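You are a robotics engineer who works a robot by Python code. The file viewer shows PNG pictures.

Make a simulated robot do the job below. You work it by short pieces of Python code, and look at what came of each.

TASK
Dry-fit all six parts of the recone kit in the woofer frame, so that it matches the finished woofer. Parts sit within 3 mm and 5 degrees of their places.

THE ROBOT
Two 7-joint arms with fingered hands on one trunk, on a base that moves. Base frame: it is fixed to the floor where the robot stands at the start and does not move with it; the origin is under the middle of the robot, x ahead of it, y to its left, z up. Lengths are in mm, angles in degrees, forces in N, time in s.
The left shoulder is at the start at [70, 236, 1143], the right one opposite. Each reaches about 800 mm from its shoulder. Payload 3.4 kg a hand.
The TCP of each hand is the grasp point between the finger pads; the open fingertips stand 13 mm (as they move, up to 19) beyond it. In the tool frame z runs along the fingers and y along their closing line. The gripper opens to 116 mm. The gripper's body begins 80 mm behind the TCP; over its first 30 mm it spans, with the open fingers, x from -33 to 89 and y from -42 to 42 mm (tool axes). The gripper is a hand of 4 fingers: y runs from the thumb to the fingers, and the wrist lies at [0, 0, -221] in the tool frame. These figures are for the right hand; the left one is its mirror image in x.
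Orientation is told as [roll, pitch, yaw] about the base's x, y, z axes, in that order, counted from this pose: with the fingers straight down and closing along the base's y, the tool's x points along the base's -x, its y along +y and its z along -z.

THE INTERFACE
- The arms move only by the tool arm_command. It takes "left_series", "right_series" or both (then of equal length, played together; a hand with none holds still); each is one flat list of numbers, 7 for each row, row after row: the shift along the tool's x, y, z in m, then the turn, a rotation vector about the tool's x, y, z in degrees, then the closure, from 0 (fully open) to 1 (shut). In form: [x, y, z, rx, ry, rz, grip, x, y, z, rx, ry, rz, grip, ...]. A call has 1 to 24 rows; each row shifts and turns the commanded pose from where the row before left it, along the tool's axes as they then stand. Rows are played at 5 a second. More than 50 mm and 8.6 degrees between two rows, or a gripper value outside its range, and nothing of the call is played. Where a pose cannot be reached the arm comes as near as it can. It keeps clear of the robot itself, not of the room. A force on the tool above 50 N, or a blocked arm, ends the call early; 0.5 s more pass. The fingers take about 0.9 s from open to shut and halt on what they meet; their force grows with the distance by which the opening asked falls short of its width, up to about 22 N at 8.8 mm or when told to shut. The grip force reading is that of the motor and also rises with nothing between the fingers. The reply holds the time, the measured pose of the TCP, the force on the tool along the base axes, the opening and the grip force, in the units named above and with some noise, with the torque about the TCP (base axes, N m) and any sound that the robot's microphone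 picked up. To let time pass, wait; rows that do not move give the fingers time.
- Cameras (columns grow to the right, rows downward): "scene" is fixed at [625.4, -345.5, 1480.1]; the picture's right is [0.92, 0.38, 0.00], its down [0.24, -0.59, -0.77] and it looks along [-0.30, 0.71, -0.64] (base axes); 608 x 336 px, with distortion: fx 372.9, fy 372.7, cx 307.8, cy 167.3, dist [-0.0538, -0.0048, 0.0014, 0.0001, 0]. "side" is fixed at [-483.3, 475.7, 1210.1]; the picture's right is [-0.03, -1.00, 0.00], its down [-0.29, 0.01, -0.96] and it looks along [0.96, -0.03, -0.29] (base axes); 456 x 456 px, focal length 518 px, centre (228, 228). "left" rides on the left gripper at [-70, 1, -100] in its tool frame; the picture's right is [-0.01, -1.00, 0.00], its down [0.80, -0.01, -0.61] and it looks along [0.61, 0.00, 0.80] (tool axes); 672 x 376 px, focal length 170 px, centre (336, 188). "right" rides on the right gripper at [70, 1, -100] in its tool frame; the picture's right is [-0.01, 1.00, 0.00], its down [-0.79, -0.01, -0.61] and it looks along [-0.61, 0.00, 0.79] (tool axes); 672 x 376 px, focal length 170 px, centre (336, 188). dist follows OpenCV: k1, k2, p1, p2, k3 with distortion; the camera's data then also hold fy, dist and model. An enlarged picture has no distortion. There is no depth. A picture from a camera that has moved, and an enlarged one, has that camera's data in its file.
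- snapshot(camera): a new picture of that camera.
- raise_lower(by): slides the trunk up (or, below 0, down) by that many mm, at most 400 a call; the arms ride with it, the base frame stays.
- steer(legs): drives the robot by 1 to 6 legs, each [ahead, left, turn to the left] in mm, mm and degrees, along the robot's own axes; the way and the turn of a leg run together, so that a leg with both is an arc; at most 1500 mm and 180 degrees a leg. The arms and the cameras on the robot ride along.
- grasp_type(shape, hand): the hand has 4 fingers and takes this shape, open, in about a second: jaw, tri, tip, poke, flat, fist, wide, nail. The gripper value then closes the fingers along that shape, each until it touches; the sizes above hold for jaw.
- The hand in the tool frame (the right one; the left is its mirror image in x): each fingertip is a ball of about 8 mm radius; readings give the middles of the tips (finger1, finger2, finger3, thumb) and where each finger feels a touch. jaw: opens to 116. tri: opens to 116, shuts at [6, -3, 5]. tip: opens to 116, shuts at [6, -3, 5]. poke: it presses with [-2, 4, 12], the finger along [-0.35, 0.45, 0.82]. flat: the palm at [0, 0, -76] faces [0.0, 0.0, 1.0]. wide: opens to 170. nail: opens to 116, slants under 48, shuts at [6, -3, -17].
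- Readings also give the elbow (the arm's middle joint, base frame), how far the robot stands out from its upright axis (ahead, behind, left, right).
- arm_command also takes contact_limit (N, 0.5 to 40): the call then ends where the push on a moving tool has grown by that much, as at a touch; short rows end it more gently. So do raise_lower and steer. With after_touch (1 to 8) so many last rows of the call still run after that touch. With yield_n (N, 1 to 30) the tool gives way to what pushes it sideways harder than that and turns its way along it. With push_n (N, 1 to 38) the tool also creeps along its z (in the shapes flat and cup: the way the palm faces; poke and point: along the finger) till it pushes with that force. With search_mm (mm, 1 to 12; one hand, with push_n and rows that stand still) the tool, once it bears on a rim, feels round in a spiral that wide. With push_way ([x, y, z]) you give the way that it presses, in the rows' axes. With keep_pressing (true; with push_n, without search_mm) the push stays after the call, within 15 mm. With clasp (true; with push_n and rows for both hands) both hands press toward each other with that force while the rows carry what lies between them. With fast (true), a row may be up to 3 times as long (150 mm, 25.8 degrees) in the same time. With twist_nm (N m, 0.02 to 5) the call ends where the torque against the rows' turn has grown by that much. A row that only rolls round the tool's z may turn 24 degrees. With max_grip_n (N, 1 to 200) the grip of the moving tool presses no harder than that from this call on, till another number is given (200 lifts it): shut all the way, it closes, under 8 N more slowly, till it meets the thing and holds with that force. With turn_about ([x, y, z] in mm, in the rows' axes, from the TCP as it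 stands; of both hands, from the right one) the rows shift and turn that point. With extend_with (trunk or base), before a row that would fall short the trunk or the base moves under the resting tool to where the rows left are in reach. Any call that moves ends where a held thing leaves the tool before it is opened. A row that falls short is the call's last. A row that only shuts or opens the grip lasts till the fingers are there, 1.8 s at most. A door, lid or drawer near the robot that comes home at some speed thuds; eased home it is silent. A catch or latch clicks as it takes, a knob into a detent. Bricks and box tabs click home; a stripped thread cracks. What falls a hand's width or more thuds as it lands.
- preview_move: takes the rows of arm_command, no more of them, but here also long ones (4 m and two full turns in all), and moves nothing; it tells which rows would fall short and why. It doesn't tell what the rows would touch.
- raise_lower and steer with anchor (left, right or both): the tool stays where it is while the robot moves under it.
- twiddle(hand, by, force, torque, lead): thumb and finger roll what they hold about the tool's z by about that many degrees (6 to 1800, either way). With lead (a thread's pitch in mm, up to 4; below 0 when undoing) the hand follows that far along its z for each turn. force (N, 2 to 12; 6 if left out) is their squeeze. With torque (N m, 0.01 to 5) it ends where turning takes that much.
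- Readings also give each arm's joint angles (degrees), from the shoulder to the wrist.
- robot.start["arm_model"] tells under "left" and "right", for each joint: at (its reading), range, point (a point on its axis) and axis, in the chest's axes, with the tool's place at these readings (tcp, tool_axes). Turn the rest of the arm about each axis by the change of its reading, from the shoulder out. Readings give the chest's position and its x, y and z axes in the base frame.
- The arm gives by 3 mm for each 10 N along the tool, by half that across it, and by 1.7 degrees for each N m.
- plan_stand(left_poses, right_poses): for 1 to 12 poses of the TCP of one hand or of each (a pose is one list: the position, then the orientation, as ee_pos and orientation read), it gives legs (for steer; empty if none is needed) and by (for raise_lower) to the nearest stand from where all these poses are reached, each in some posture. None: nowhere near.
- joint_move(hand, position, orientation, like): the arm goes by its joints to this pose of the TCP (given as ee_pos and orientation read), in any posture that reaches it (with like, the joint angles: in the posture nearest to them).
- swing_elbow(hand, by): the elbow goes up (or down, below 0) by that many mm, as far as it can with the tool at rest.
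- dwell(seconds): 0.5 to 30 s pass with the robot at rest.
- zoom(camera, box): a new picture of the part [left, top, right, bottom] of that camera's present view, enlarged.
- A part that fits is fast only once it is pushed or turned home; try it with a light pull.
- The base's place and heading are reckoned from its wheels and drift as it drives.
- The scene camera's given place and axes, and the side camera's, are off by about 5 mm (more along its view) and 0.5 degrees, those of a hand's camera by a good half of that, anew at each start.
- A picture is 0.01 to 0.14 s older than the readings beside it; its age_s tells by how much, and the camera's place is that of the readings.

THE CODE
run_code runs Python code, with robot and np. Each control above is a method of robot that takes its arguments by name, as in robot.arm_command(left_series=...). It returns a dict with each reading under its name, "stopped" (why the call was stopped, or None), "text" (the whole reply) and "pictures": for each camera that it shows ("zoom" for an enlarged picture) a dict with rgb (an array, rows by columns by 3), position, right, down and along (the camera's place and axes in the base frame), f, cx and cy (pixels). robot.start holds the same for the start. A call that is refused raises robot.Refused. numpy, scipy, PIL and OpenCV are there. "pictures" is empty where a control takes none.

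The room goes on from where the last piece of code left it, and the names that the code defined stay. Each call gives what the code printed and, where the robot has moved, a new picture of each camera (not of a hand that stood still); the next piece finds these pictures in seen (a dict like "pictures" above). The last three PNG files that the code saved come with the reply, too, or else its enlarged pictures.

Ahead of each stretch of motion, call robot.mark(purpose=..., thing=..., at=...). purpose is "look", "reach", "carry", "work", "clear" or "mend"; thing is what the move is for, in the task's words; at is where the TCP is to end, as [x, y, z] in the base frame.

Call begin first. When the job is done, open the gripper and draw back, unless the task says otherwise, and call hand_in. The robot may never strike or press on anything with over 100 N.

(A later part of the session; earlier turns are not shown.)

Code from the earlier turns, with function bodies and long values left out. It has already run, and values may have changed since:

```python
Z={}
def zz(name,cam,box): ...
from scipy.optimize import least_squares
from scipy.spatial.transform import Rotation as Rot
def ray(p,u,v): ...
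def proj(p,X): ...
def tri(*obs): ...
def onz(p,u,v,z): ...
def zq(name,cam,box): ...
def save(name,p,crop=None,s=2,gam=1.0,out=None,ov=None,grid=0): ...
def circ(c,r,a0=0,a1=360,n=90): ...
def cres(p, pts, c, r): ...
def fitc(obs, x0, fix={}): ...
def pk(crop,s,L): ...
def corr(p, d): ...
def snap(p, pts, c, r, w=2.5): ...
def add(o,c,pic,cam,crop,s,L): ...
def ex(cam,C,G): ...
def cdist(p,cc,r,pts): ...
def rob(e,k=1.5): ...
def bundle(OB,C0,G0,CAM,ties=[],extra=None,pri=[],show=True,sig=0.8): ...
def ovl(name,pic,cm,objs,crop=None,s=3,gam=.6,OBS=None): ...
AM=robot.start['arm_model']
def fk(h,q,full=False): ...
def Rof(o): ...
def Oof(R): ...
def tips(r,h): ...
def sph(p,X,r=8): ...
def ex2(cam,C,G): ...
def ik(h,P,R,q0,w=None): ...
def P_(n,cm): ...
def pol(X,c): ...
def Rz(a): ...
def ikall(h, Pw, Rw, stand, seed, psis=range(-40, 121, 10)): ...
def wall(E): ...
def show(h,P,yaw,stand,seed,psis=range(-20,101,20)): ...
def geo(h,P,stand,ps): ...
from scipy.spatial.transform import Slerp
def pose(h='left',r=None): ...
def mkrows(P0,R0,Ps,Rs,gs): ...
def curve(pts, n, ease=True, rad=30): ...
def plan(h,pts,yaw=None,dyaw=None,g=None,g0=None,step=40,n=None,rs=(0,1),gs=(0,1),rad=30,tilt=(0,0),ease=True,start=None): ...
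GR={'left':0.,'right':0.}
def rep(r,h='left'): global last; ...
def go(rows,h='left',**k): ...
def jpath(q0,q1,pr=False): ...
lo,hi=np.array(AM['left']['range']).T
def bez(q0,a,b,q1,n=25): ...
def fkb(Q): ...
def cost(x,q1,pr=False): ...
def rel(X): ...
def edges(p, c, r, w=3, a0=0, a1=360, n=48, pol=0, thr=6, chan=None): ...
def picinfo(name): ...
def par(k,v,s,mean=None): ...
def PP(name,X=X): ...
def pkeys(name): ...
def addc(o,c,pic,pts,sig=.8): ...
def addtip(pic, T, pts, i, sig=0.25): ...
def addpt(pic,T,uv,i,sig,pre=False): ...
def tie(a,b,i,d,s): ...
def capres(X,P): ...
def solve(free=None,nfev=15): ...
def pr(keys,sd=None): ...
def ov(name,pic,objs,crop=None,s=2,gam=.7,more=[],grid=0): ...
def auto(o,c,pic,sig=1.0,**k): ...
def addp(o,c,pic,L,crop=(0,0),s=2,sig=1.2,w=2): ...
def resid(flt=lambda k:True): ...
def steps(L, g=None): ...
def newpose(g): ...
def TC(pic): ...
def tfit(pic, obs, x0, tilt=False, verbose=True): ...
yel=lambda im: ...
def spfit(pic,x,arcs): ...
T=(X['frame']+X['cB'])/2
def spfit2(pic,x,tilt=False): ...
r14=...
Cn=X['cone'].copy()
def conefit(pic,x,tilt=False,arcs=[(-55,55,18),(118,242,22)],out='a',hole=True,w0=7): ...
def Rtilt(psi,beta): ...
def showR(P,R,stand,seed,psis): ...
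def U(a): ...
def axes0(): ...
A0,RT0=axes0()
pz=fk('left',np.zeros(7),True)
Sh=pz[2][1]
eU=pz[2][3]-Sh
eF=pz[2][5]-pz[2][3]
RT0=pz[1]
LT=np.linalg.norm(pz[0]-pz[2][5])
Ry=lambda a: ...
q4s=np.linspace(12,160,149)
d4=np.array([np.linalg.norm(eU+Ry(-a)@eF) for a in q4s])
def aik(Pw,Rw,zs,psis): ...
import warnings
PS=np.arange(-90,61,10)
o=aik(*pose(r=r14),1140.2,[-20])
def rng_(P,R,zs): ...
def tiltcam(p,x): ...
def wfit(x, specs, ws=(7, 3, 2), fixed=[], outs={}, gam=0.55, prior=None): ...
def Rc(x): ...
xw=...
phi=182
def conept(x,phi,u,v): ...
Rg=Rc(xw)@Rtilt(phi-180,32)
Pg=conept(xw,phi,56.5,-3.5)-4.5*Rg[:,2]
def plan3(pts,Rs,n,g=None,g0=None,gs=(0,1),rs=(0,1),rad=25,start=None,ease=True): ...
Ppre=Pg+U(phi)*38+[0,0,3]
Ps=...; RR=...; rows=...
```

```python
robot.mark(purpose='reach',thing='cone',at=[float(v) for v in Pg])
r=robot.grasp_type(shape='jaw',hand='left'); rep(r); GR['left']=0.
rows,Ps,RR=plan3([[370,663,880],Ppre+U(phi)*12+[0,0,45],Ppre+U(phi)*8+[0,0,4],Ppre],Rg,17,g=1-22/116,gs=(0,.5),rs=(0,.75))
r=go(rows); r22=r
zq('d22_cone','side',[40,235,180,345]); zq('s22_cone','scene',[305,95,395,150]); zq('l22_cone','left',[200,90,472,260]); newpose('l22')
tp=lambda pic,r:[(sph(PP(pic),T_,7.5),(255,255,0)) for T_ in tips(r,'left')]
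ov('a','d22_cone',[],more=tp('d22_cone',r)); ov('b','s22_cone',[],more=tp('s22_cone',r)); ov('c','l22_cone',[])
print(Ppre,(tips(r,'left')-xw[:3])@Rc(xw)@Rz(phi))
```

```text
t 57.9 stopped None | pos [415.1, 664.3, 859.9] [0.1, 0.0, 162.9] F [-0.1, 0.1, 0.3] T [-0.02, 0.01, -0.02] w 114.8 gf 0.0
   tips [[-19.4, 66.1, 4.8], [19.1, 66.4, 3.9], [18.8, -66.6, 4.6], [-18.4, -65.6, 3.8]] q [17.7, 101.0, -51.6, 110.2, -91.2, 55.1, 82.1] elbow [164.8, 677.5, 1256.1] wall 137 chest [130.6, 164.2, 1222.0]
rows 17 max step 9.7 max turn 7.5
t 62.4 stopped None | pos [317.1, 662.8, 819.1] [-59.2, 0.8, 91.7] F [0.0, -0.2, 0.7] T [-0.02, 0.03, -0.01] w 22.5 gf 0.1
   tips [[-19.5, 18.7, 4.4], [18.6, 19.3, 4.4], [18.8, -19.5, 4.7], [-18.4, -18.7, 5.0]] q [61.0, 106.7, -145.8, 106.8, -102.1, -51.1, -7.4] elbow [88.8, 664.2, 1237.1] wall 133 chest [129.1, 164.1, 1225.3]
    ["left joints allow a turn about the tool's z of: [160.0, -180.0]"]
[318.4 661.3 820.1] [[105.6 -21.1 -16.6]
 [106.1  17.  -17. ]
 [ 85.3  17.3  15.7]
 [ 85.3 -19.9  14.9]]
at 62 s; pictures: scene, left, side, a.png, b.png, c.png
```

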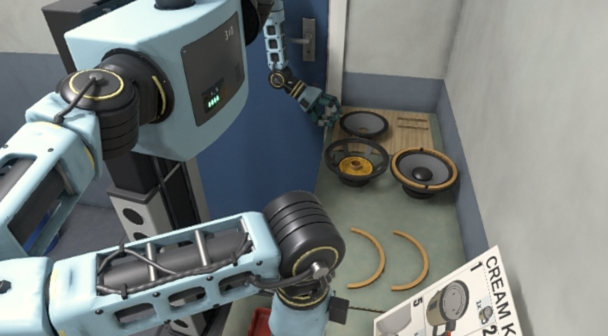

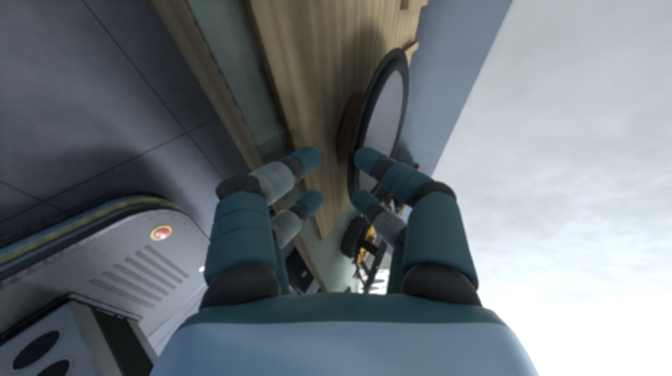

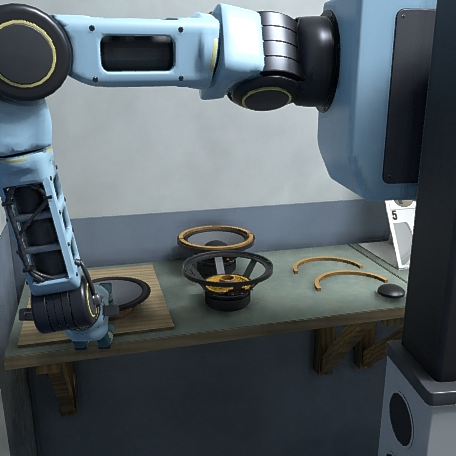

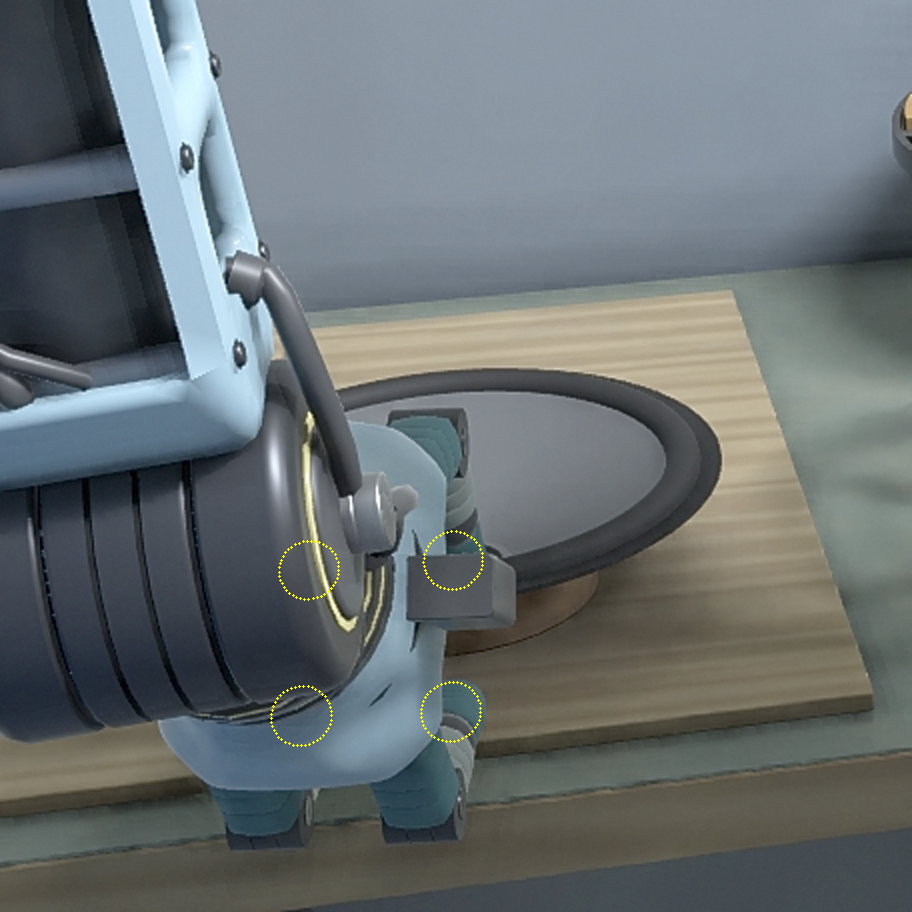

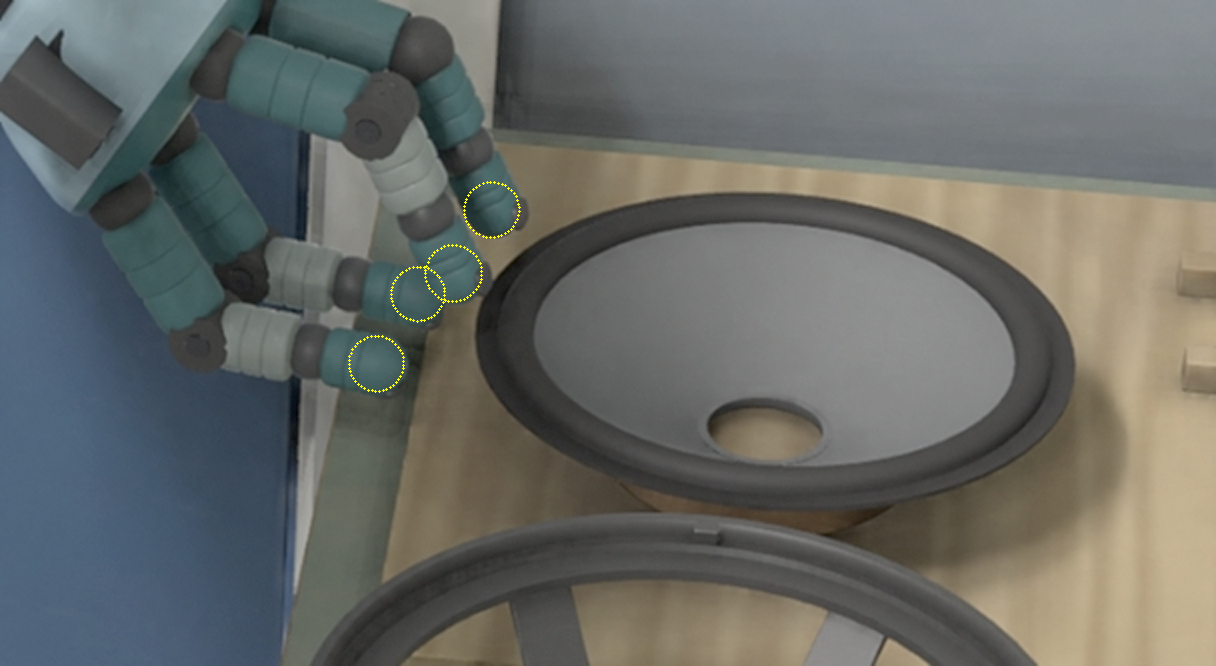

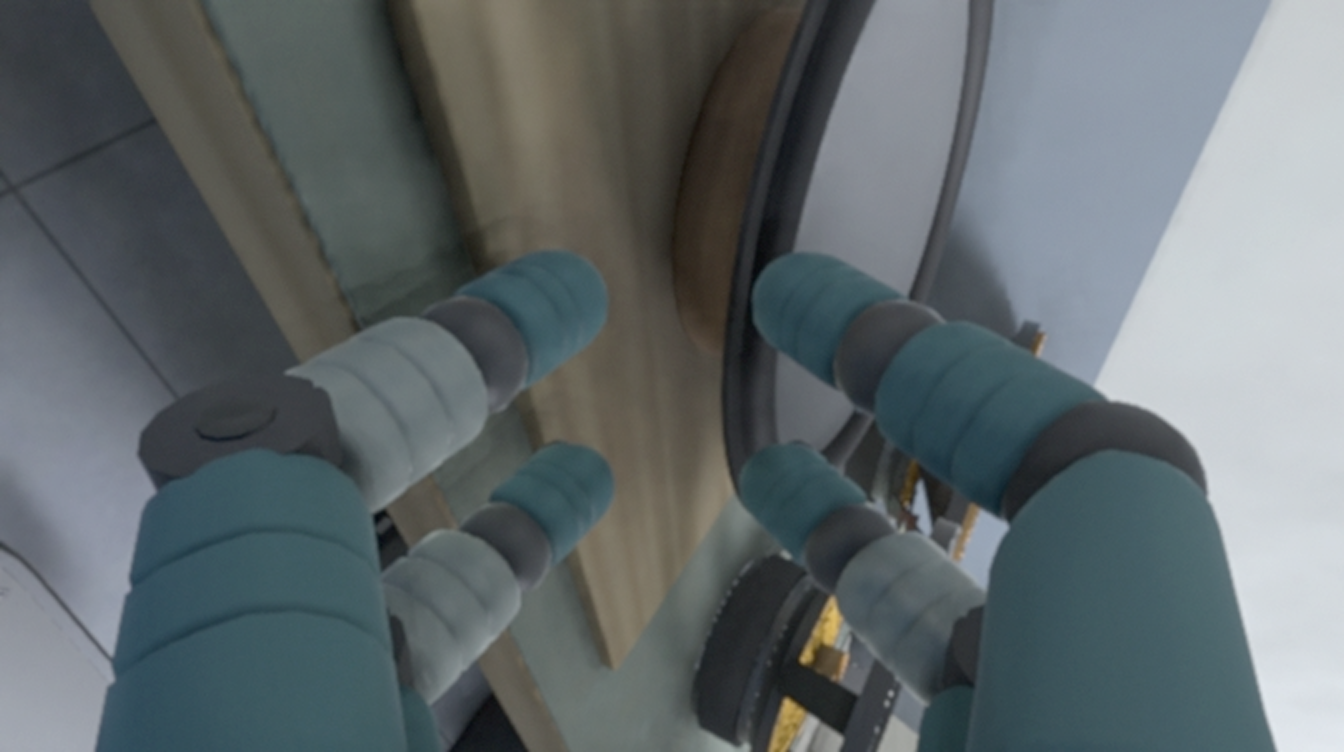

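```python
P0,R0=pose()
Pp=np.r_[T,878]+U(103)*58
def carrypath(P0,n=16):
    # the cone's centre goes on a smooth line while the hand yaws
    return None
way=[(Pg+[0,0,2],Rg),(Pg+[0,0,45],Rg),(Pg+[0,0,85],Rg)]
c0_=np.r_[xw[:2],905]; c1_=np.r_[T,905]
for a in(.2,.4,.6,.8,1):
    ph=phi+(103-phi)*a; way.append((c0_+(c1_-c0_)*a+U(ph)*60,Rtilt(ph-180,32+6*a)))
way+=[(Pp,Rtilt(-77,40)),(Pp,Rtilt(-77,58)),(Pp,Rtilt(-77,75)),(Pp+U(103)*15+[0,0,50],Rtilt(-77,75)),(np.array([560,300,920.]),Rof([0,0,60])),(np.array([596,190,820.]),Rof([0,0,103]))]
print(robot.preview_move(left_series=mkrows(P0,R0,[w[0] for w in way],[w[1] for w in way],[.8]*len(way)))['text'])
for p_,R_ in way: print(p_.round(0),'wrist',(p_-221*R_[:,2]).round(0),round(wall(p_-221*R_[:,2])),rng_(p_,R_,1224))
```

```text
left hand would fall short: row 11, 12, 13, 14 (row 11: joint 2, 5 at its end (1 is at the shoulder); short by 2.0 mm and 3.0 degrees; another posture of the arm reaches the last pose; with extend_with the robot looks for a place from which the rows are in reach)
left fingertips at the last pose, as now bent (base frame): [[575.0, 204.0, 817.0], [584.0, 167.0, 817.0], [621.0, 176.0, 816.0], [613.0, 212.0, 816.0]]
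[356. 663. 819.] wrist [167. 657. 932.] 157 d388 ok psi [-70, -60, -50, -40, -30, -20] best -40 [-40, -2, 53, 108, -91, 55, -78]
[356. 663. 862.] wrist [167. 657. 975.] 157 d356 ok psi [-70, -60, -50, -40, -30, -20] best -40 [-43, -2, 56, 116, -92, 57, -70]
[356. 663. 902.] wrist [ 167.  657. 1015.] 157 d330 ok psi [-80, -70, -60, -50, -40, -30] best -40 [-44, -2, 59, 122, -93, 60, -64]
[366. 634. 905.] wrist [ 186.  678. 1026.] 141 d340 ok psi [-80, -70, -60, -50, -40, -30] best -50 [-36, 1, 63, 120, -95, 79, -70]
[379. 605. 905.] wrist [ 220.  695. 1030.] 133 d353 ok psi [-70, -60, -50, -40, -30, -20] best -50 [-34, 8, 59, 117, -93, 88, -75]
[396. 573. 905.] wrist [ 270.  701. 1034.] 138 d365 ok psi [-60, -50, -40, -30, -20] best -40 [-38, 21, 49, 113, -85, 86, -79]
[417. 538. 905.] wrist [ 332.  693. 1037.] 160 d377 ok psi [-60, -50, -40, -30, -20, -10] best -30 [-39, 37, 38, 110, -78, 84, -83]
[439. 499. 905.] wrist [ 400.  668. 1041.] 199 d391 ok psi [-50, -40, -30, -20, -10, 0, 10] best -20 [-32, 53, 22, 107, -71, 80, -88]
[440. 497. 878.] wrist [ 402.  662. 1020.] 206 d398 ok psi [-50, -40, -30, -20, -10, 0, 10] best -20 [-30, 52, 18, 105, -75, 79, -89]
[440. 497. 878.] wrist [ 414.  611. 1065.] 258 d351 ok psi [-50, -40, -30, -20, -10, 0] best -30 [-26, 48, 19, 117, -98, 86, -73]
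[440. 497. 878.] wrist [ 427.  552. 1091.] 318 d319 ok psi [-50, -40, -30, -20, -10, 0] best -30 [-20, 52, 10, 125, -114, 91, -59]
[437. 511. 928.] wrist [ 424.  567. 1141.] 303 d306 ok psi [-40, -30, -20, -10, 0] best -30 [-20, 54, 19, 128, -107, 98, -58]
[560. 300. 920.] wrist [ 560.  300. 1141.] 594 d403 ok psi [-30, -20, -10, 0, 10, 20, 30, 40] best 10 [91, 34, -106, 103, -93, 75, 35]
[596. 190. 820.] wrist [ 596.  190. 1041.] 709 d503 ok psi [-60, -50, -40, -30, -20, -10, 0, 10, 20, 30, 40] best -10 [67, 8, -92, 71, -110, 78, 74]
at 62 s; pictures: scene, side
```

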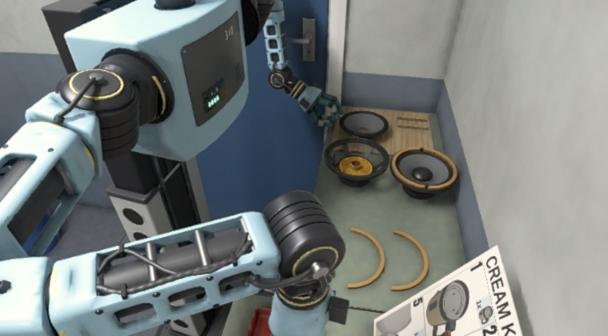

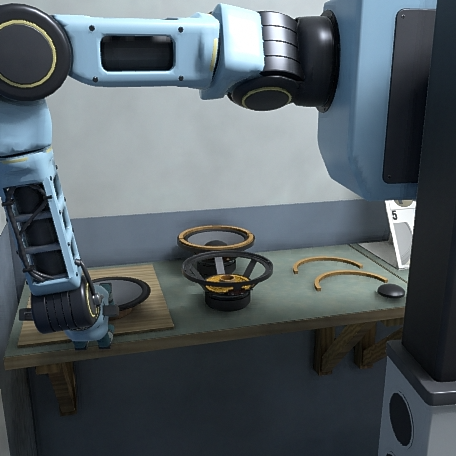

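```python
def mkway(php,bend,bmid=38,zc=905):
    way=[(Pg+[0,0,2],Rg),(Pg+[0,0,45],Rg),(Pg+[0,0,zc-820],Rg)]
    for a in(.2,.4,.6,.8,1):
        ph=phi+(php-phi)*a; way.append((np.r_[xw[:2]+(T-xw[:2])*a,zc]+U(ph)*60,Rtilt(ph-180,32+(bmid-32)*a)))
    Pp=np.r_[T,878]+U(php)*58
    way+=[(Pp,Rtilt(php-180,40))]+[(Pp,Rtilt(php-180,b)) for b in np.linspace(40,bend,5)[1:]]+[(Pp+U(php)*15+[0,0,6],Rtilt(php-180,bend)),(Pp+U(php)*20+[0,0,50],Rtilt(php-180,bend))]
    return way
for php in(95,103,110,120,135,150):
    for bend in(68,75):
        way=mkway(php,bend)
        t=robot.preview_move(left_series=mkrows(P0,R0,[w[0] for w in way],[w[1] for w in way],[.8]*len(way)))['text']
        print(php,bend,t.split('\n')[0][:170])
```

```text
95 68 left hand would fall short: row 15 (row 15: joint 2, 5 at its end (1 is at the shoulder); short by 36.0 mm and 1.0 degrees; another posture of the arm reaches the last po
95 75 left hand would fall short: row 13, 14, 15 (row 13: joint 2, 5 at its end (1 is at the shoulder); short by 2.0 mm and 6.0 degrees; another posture of the arm reaches the 
103 68 left hand would fall short: row 15 (row 15: joint 2, 5 at its end (1 is at the shoulder); short by 12.0 mm and 0.0 degrees; another posture of the arm reaches the last po
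103 75 left hand would fall short: row 13, 14, 15 (row 13: joint 2, 5 at its end (1 is at the shoulder); short by 1.0 mm and 4.0 degrees; another posture of the arm reaches the 
110 68 every row is in reach
110 75 left hand would fall short: row 14, 15 (row 14: joint 2, 5 at its end (1 is at the shoulder); short by 8.0 mm and 1.0 degrees; another posture of the arm reaches the last
120 68 every row is in reach
120 75 left hand would fall short: row 15 (row 15: joint 2, 5 at its end (1 is at the shoulder); short by 35.0 mm and 1.0 degrees; another posture of the arm reaches the last po
135 68 every row is in reach
135 75 every row is in reach
150 68 left hand would fall short: row 14, 15 (row 14: joint 4 at its end (1 is at the shoulder); short by 18.0 mm and 0.0 degrees; the last pose is in reach with the trunk move
150 75 left hand would fall short: row 14, 15 (row 14: joint 4 at its end (1 is at the shoulder); short by 9.0 mm and 0.0 degrees; the last pose is in reach with the trunk moved
at 62 s; pictures: scene, side
```

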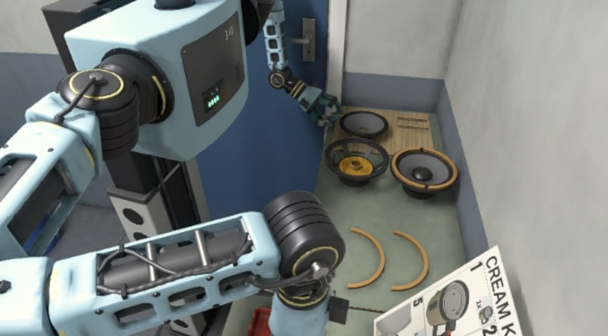

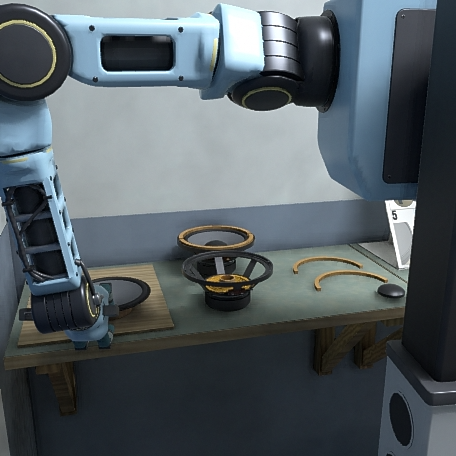

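```python
mid=lambda r:tips(r,'left').mean(0)
m0=np.r_[95.5,-1.7,-.75]
toW=lambda d:Rc(xw)@Rz(phi)@np.array(d,float)
L=[toW([-9,1,0]),toW([-11,.7,0]),toW([-9,0,0]),toW([-6,0,-1]),toW([-3.5,0,-1.2])]
g22=1-22/116
r=go(steps(L+[[0,0,0]],g=[g22,g22,g22,1-17/116,1-11/116,1.0]),max_grip_n=10); r23=r
print((tips(r,'left')-xw[:3])@Rc(xw)@Rz(phi))
zq('d23_cone','side',[40,235,180,345]); zq('s23_cone','scene',[315,95,395,150]); zq('l23_cone','left',[230,70,442,240]); newpose('l23')
ov('a','d23_cone',[]); ov('b','s23_cone',[]); ov('c','l23_cone',[])
```

```text
t 64.9 stopped None | pos [356.6, 661.7, 818.9] [-59.1, 0.8, 91.7] F [-0.1, -0.6, 0.9] T [-0.02, 0.02, 0.01] w 0.0 gf 10.1
   tips [[-18.5, 7.3, 3.6], [18.5, 6.8, 3.9], [19.0, -6.5, 4.5], [-17.4, -4.6, 3.2]] q [55.5, 101.9, -137.2, 106.9, -95.2, -48.9, -9.7] elbow [114.3, 670.5, 1231.1] wall 133 chest [130.4, 164.6, 1227.9]
    ['left_touch: [[-16.5, 2.4, 4.1], [17.7, 2.8, 3.8], [20.5, 0.0, 4.6], [-18.9, 0.3, 4.1]]', "left joints allow a turn about the tool's z of: [160.0, -180.0]"]
[[ 60.8 -17.6  -7.5]
 [ 60.5  19.4  -7.2]
 [ 52.9  20.    3.8]
 [ 54.8 -16.5   2.8]]
at 65 s; pictures: scene, left, side, a.png, b.png, c.png
```

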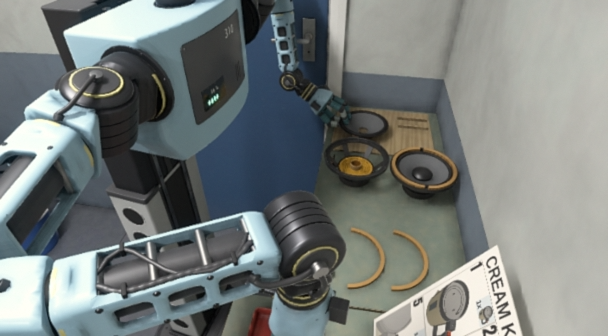

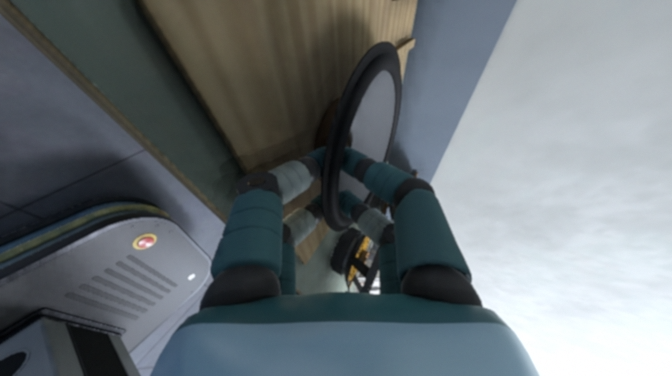

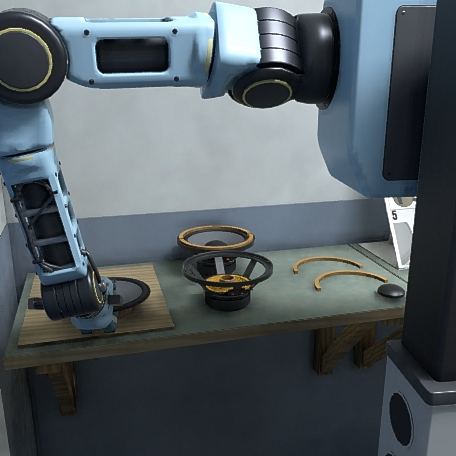

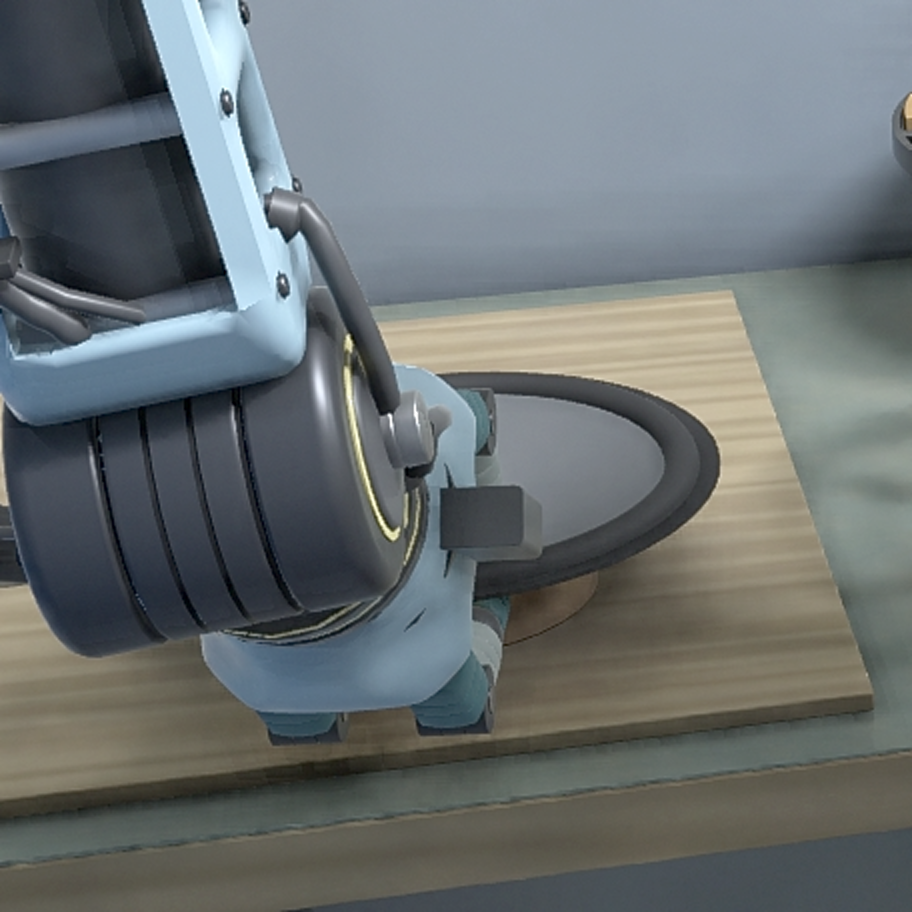

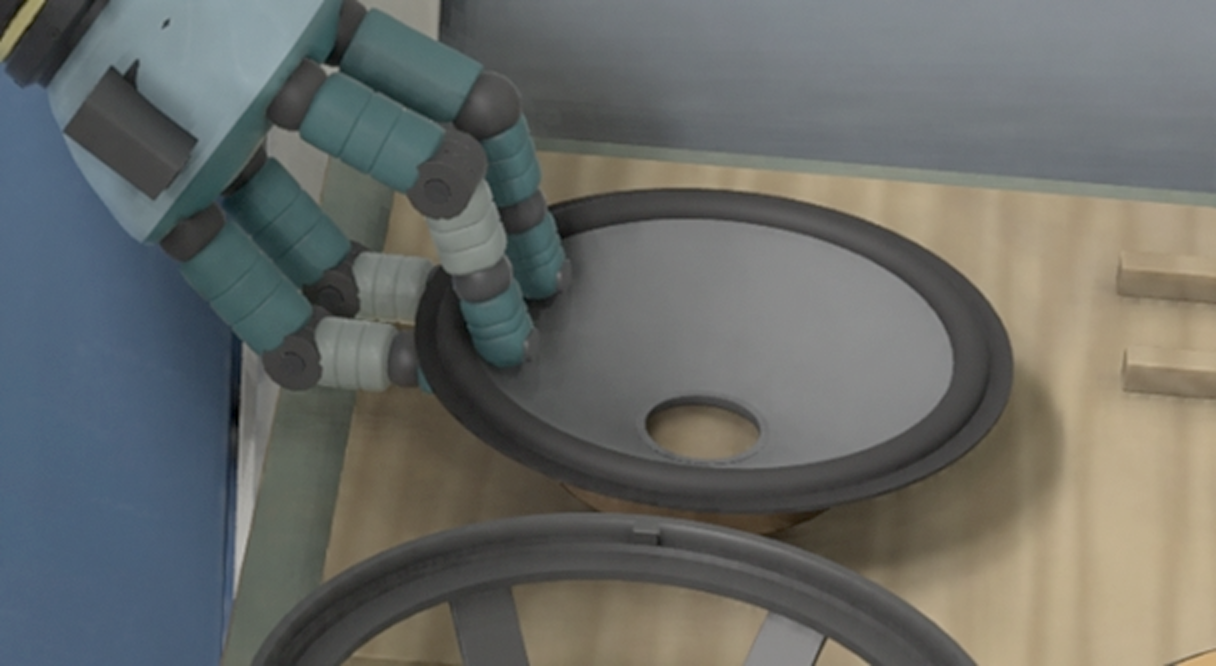

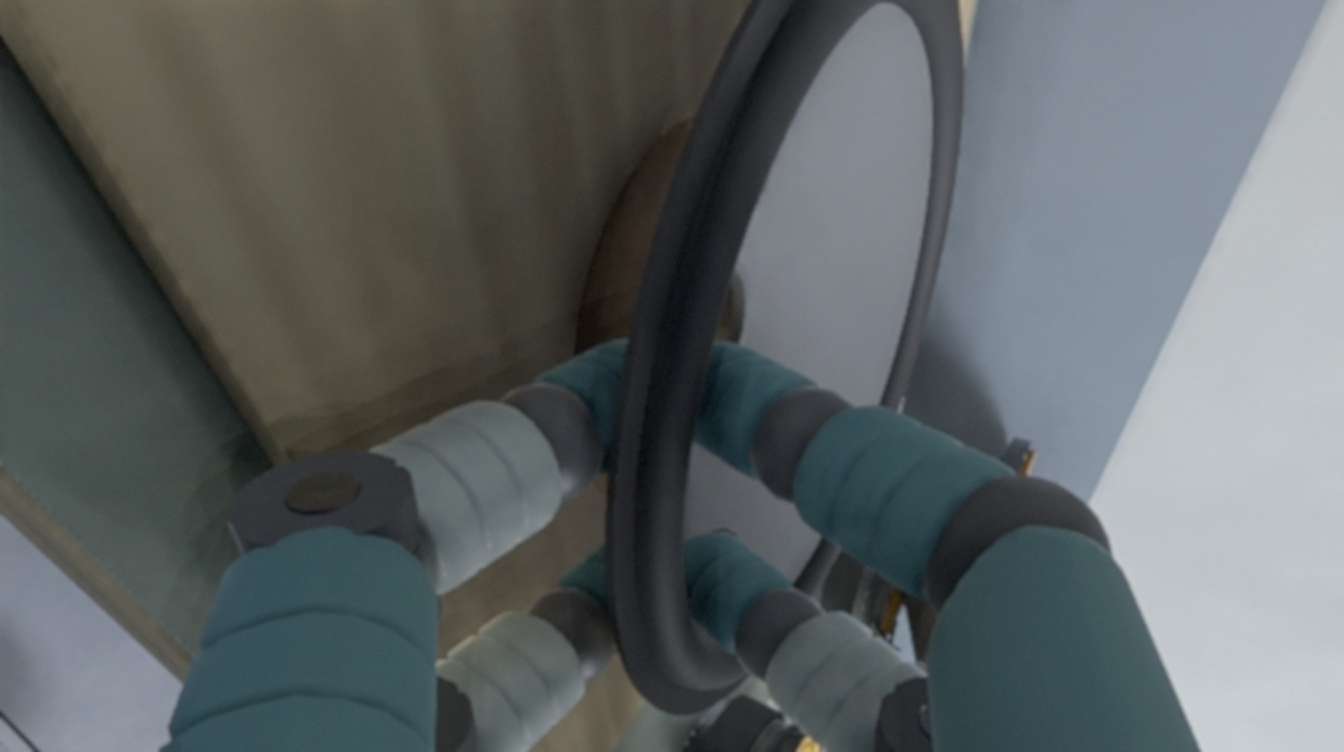

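```python
robot.mark(purpose='carry',thing='cone',at=[440,497,880])
r=go(steps([[0,0,4],[0,0,5.5],[0,0,5.5]])); r24=r
zq('d24_cone','side',[40,235,180,345]); zq('s24_cone','scene',[315,90,395,150]); zq('l24_cone','left',[280,20,450,250]); newpose('l24')
ov('a','d24_cone',[]); ov('b','s24_cone',[]); ov('c','l24_cone',[])
```

```text
t 66.1 stopped None | pos [355.0, 661.3, 834.3] [-59.0, 0.8, 91.9] F [-0.3, 0.9, -1.6] T [-0.03, -0.01, 0.01] w 0.0 gf 9.4
   tips [[-18.5, 7.3, 3.6], [18.5, 6.8, 3.9], [19.0, -6.5, 4.5], [-17.4, -4.6, 3.2]] q [47.5, 104.6, -128.7, 110.0, -95.7, -47.9, -9.4] elbow [109.0, 666.6, 1248.7] wall 135 chest [130.0, 164.1, 1228.3]
    ['left_touch: [[-17.4, 2.4, 4.4], [17.8, 2.6, 3.9], [19.5, -0.9, 5.6], [-18.9, -0.4, 4.5]]', "left joints allow a turn about the tool's z of: [160.0, -180.0]"]
at 66 s; pictures: scene, left, side, a.png, b.png, c.png
```

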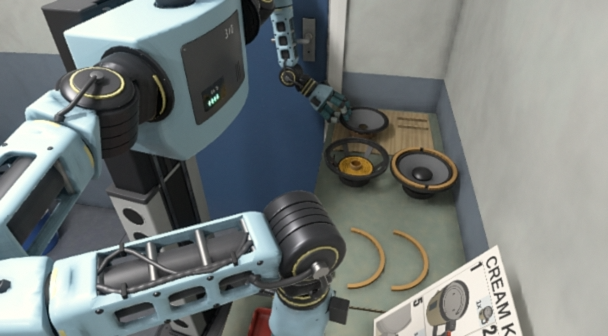

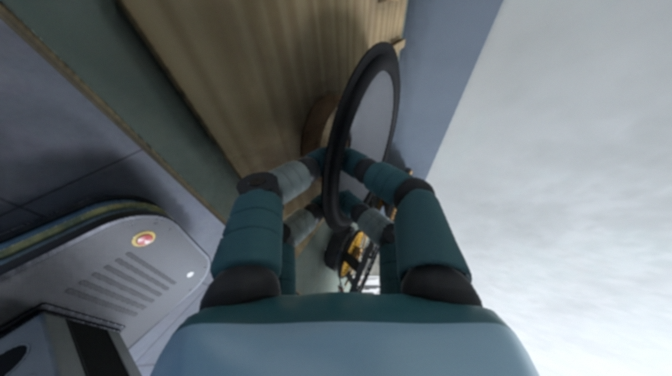

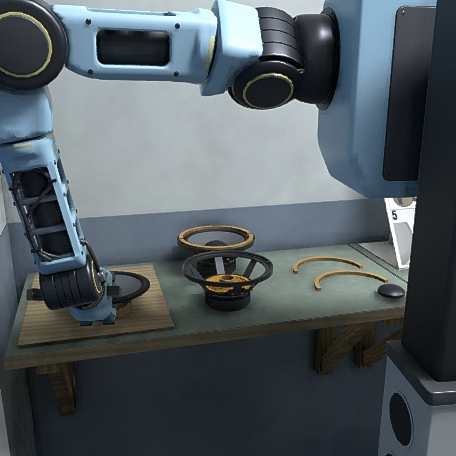

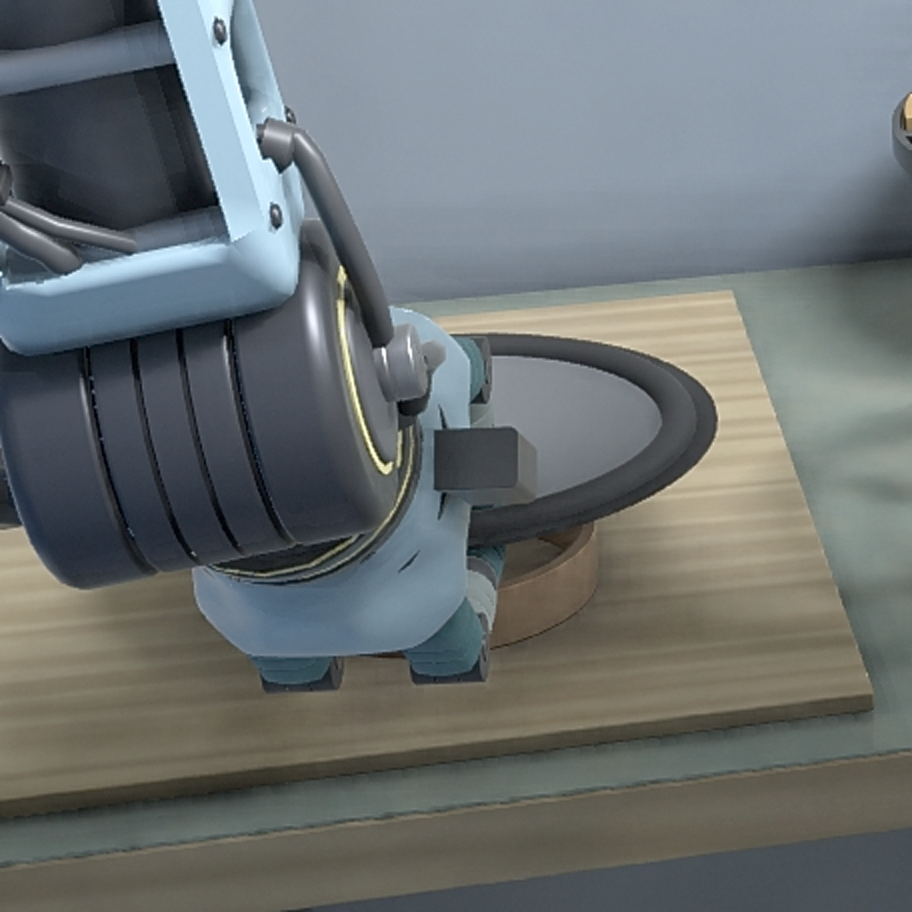

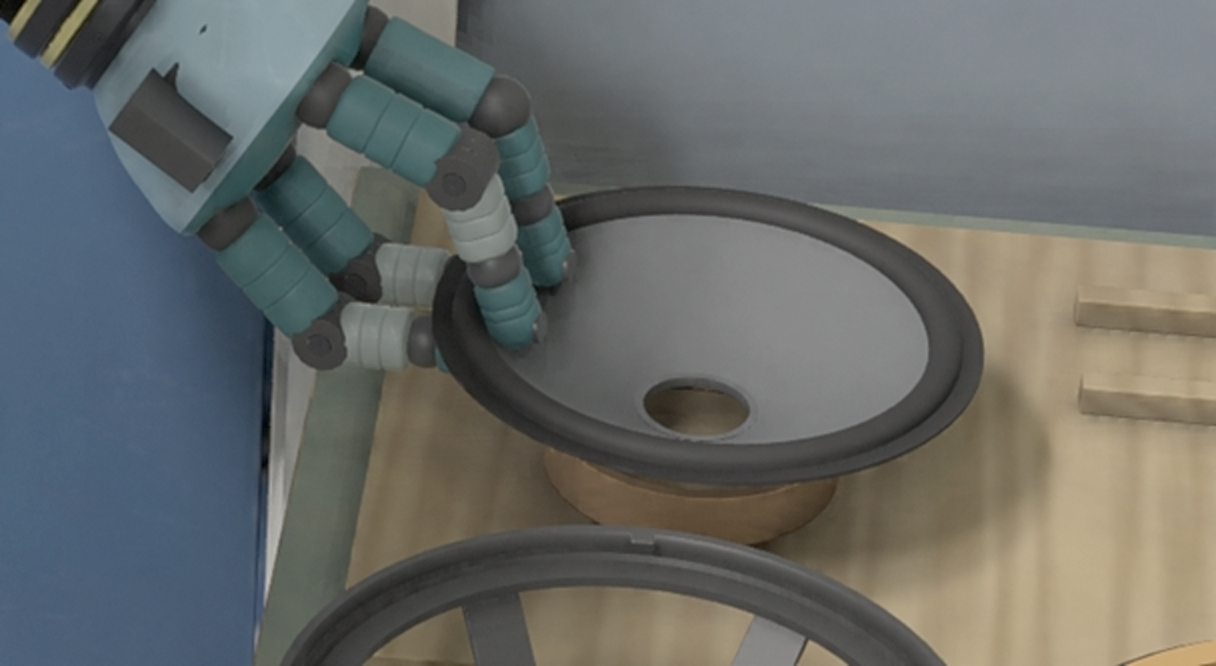

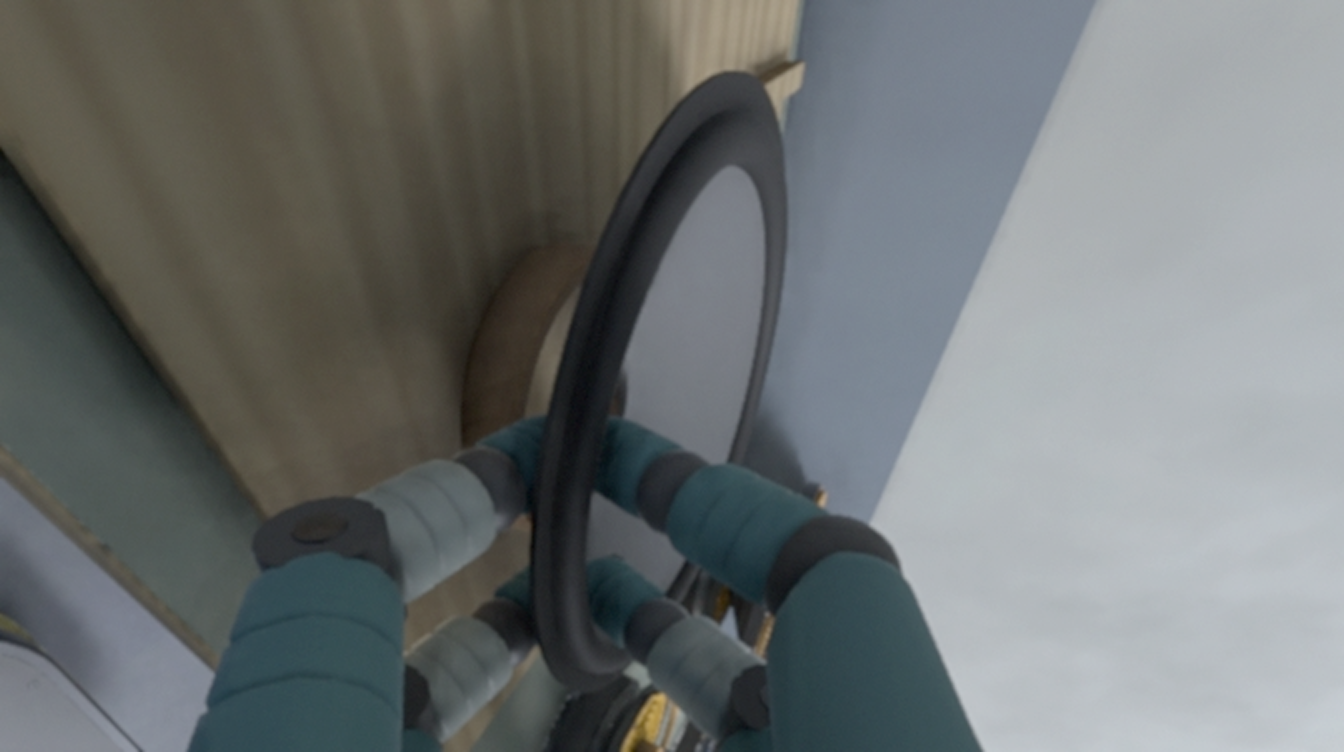

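```python
def conespec(s,d,near):
    sp=[(s,0,80.,[(-20,45,10)],1,None),(s,.3,63.7,[(-30,130,16)],-1,None),(s,-27.2,15.7,[(20,180,10)],0,None)]
    sp+=[(d,0,80.,[(250,300,8)],1,None),(d,.3,63.7,[(265,350,10)],-1,None)]
    return sp
x23=wfit(xw,conespec('s23_cone','d23_cone',0)+[('s23_cone',-1.2,80.,[(250,320,8)],1,None)])
x24=wfit(x23+[-1,0,13,0,1.5],conespec('s24_cone','d24_cone',0)+[('s24_cone',-1.2,80.,[(250,320,8)],1,None)],ws=(9,5,3,2),outs={'a':'s24_cone','b':'d24_cone'})
def inhand(x,r):
    P,R=pose(r=r); return R.T@(x[:3]-P),R.T@Rc(x)[:,2]
print(inhand(x23,r23),inhand(x24,r24))
for x_,r_ in((x23,r23),(x24,r24)):
    n=inhand(x_,r_)[1]; print('beta rel',np.degrees(np.arcsin(-n[2])),'roll',np.degrees(np.arcsin(n[0])))
```

```text
pose [415.48, 665.39, 819.89, -0.34, -0.43] [('s23_cone', 80.0, 10, 0.5), ('s23_cone', 63.7, 15, 0.4), ('s23_cone', 15.7, 10, 0.3), ('d23_cone', 80.0, 8, 0.6), ('d23_cone', 63.7, 10, 0.4), ('s23_cone', 80.0, 4, 0.7)]
pose [414.77, 665.52, 833.72, -0.2, 0.29] [('s24_cone', 80.0, 10, 0.4), ('s24_cone', 63.7, 16, 0.6), ('s24_cone', 15.7, 10, 0.3), ('d24_cone', 80.0, 8, 0.5), ('d24_cone', 63.7, 10, 0.5), ('s24_cone', 80.0, 6, 0.8)]
(array([ -1.9, -31.2,  50.1]), array([ 0. , -0.9, -0.5])) (array([ -2.2, -30.4,  51.6]), array([ 0. , -0.9, -0.5]))
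beta rel 31.31786043694554 roll 0.45102132766113473
beta rel 30.69740092945608 roll 0.6082562770760909
at 66 s; pictures: a.png, b.png
```

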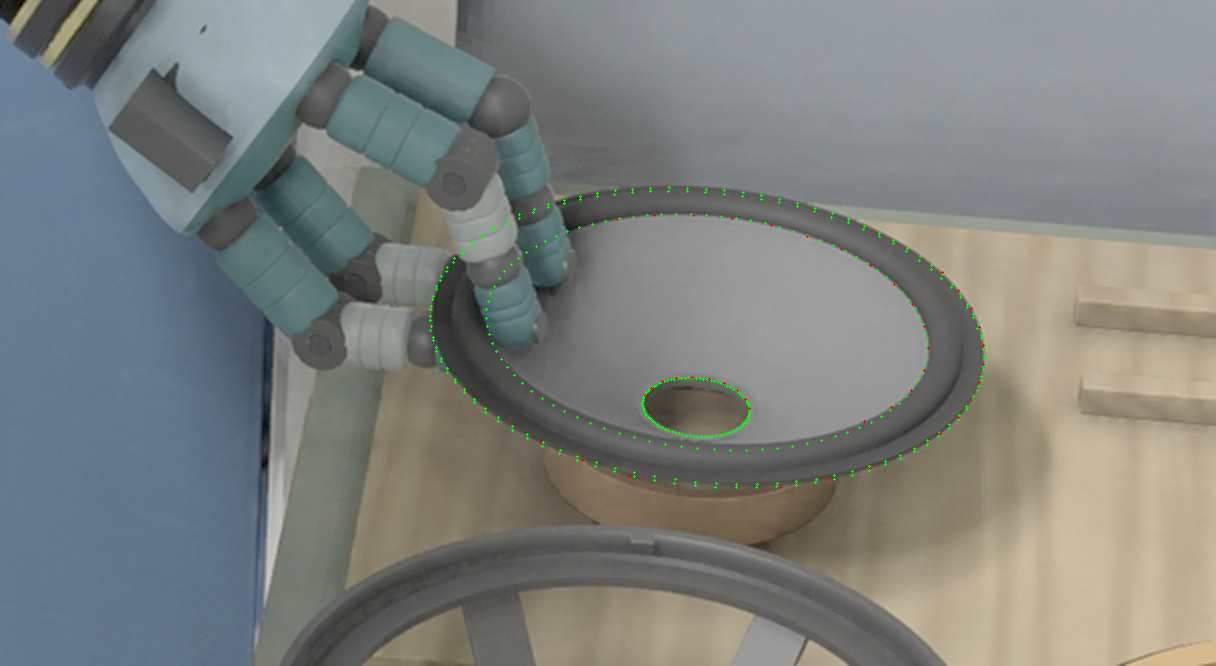

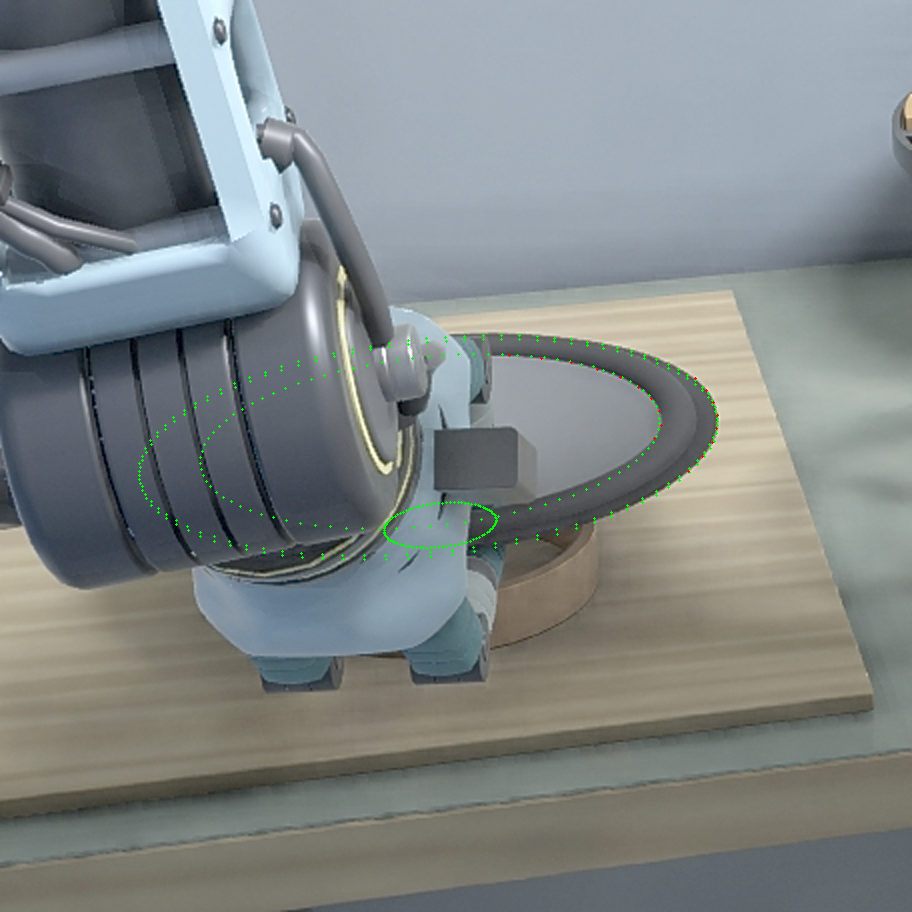

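```python
cH,nH=inhand(x24,r24)
r=robot.raise_lower(by=68,anchor='right'); rep(r); print(r['right_ee_pos'],r['right_elbow'])
PHI=103.
def conetarget(tau,Ufar=-80.3,Vfar=.3,phi=PHI,brel=30.7):
    t=np.radians(tau); c=np.r_[T,854.2]+U(phi)*(Ufar+80*np.cos(t))+[0,0,Vfar+80*np.sin(t)]
    n=-U(phi)*np.sin(t)+np.array([0,0,np.cos(t)]); return c,n
def handfor(c,n,phi,cH,nH):
    # tool pose that puts the held cone at centre c with axis n, pinched at azimuth phi
    a=-cH-nH*(-cH@nH); a/=np.linalg.norm(a); b=U(phi)-n*(U(phi)@n); b/=np.linalg.norm(b)
    xt=np.array([1.,0,0]); xt-=nH*(xt@nH); xt/=np.linalg.norm(xt); a=np.cross(nH,xt)*np.sign(np.cross(nH,xt)@a)
    R=np.stack([n,b,np.cross(n,b)],1)@np.stack([nH,a,np.cross(nH,a)]); return c-R@cH,R
ct,nt=conetarget(10.3)
P0,R0=pose(); cs=P0+R0@cH; ns=R0@nH
n=16; Cs,tt,L=curve([cs,np.r_[ct[:2],cs[2]+2],ct+[0,0,9]],n,rad=22)
f=np.clip(tt/.85,0,1); way=[]
for c_,a in zip(Cs,f):
    ph=phi+(PHI-phi)*a; ta=np.radians(10.3*np.clip((a-.45)/.55,0,1))
    n_=-U(ph)*np.sin(ta)+np.array([0,0,np.cos(ta)])+(1-a)*(ns-[0,0,1]); way.append(handfor(c_,n_/np.linalg.norm(n_),ph,cH,nH))
rows=mkrows(P0,R0,[w[0] for w in way],[w[1] for w in way],[1.]*n); a=np.array(rows).reshape(-1,7)
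print((np.linalg.norm(a[:,:3],axis=1)*1000).round(0),np.linalg.norm(a[:,3:6],axis=1).round(1))
print([round(wall(w[0]-221*w[1][:,2])) for w in way],[round(wall(w[0]+w[1]@[-89,0,-100])) for w in way]); print(way[-1][0],Oof(way[-1][1]))
Pp=way[-1][0]-[0,0,9]
more=[(Pp,way[-1][1])]+[(Pp,Rtilt(PHI-180,b)) for b in(50,58,66,74)]+[(Pp+U(PHI)*15+[0,0,6],Rtilt(PHI-180,74)),(Pp+U(PHI)*20+[0,0,50],Rtilt(PHI-180,74))]
pv=robot.preview_move(left_series=mkrows(P0,R0,[w[0] for w in way+more],[w[1] for w in way+more],[1.]*(n+7)))['text']; print(pv)
```

```text
t 67.7 stopped None | pos [355.1, 662.7, 901.5] [-59.1, 0.8, 91.8] F [1.1, 0.2, -0.4] T [0.01, -0.01, 0.0] w 0.0 gf 10.6
   tips [[-18.5, 7.3, 3.6], [18.5, 6.8, 3.9], [19.0, -6.5, 4.5], [-17.4, -4.6, 3.2]] q [45.5, 105.3, -126.7, 110.7, -95.8, -48.0, -9.3] elbow [111.2, 668.6, 1312.5] wall 134 chest [130.0, 162.4, 1291.7]
    ['left_touch: [[-16.9, 2.4, 4.1], [18.0, 1.6, 3.8], [20.2, 0.4, 3.8], [-19.2, -0.6, 4.2]]']
[535.3, -134.0, 978.8] [303.0, -328.4, 1266.7]
[ 5. 11. 11. 11. 12. 12. 13. 14. 14. 15. 16. 16. 17. 17. 16.  8.] [2.9 6.2 6.2 6.2 6.2 6.2 6.3 6.4 6.4 6.4 6.4 6.4 6.4 1.6 0.  0. ]
[152, 143, 135, 128, 123, 120, 120, 124, 130, 140, 153, 168, 187, 204, 209, 209] [92, 96, 102, 110, 120, 131, 145, 162, 180, 201, 224, 249, 276, 295, 300, 300]
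[437.9 495.4 888.8] [-49.    0.6  13.1]
left hand would fall short: row 17 (row 17: joint 1, 5 at its end (1 is at the shoulder); short by 8.0 mm and 0.0 degrees; another posture of the arm reaches the last pose; with extend_with the robot looks for a place from which the rows are in reach)
left fingertips at the last pose, as now bent (base frame): [[451.0, 524.0, 924.0], [414.0, 515.0, 924.0], [417.0, 503.0, 928.0], [453.0, 513.0, 927.0]]
at 68 s; pictures: scene, left, side
```

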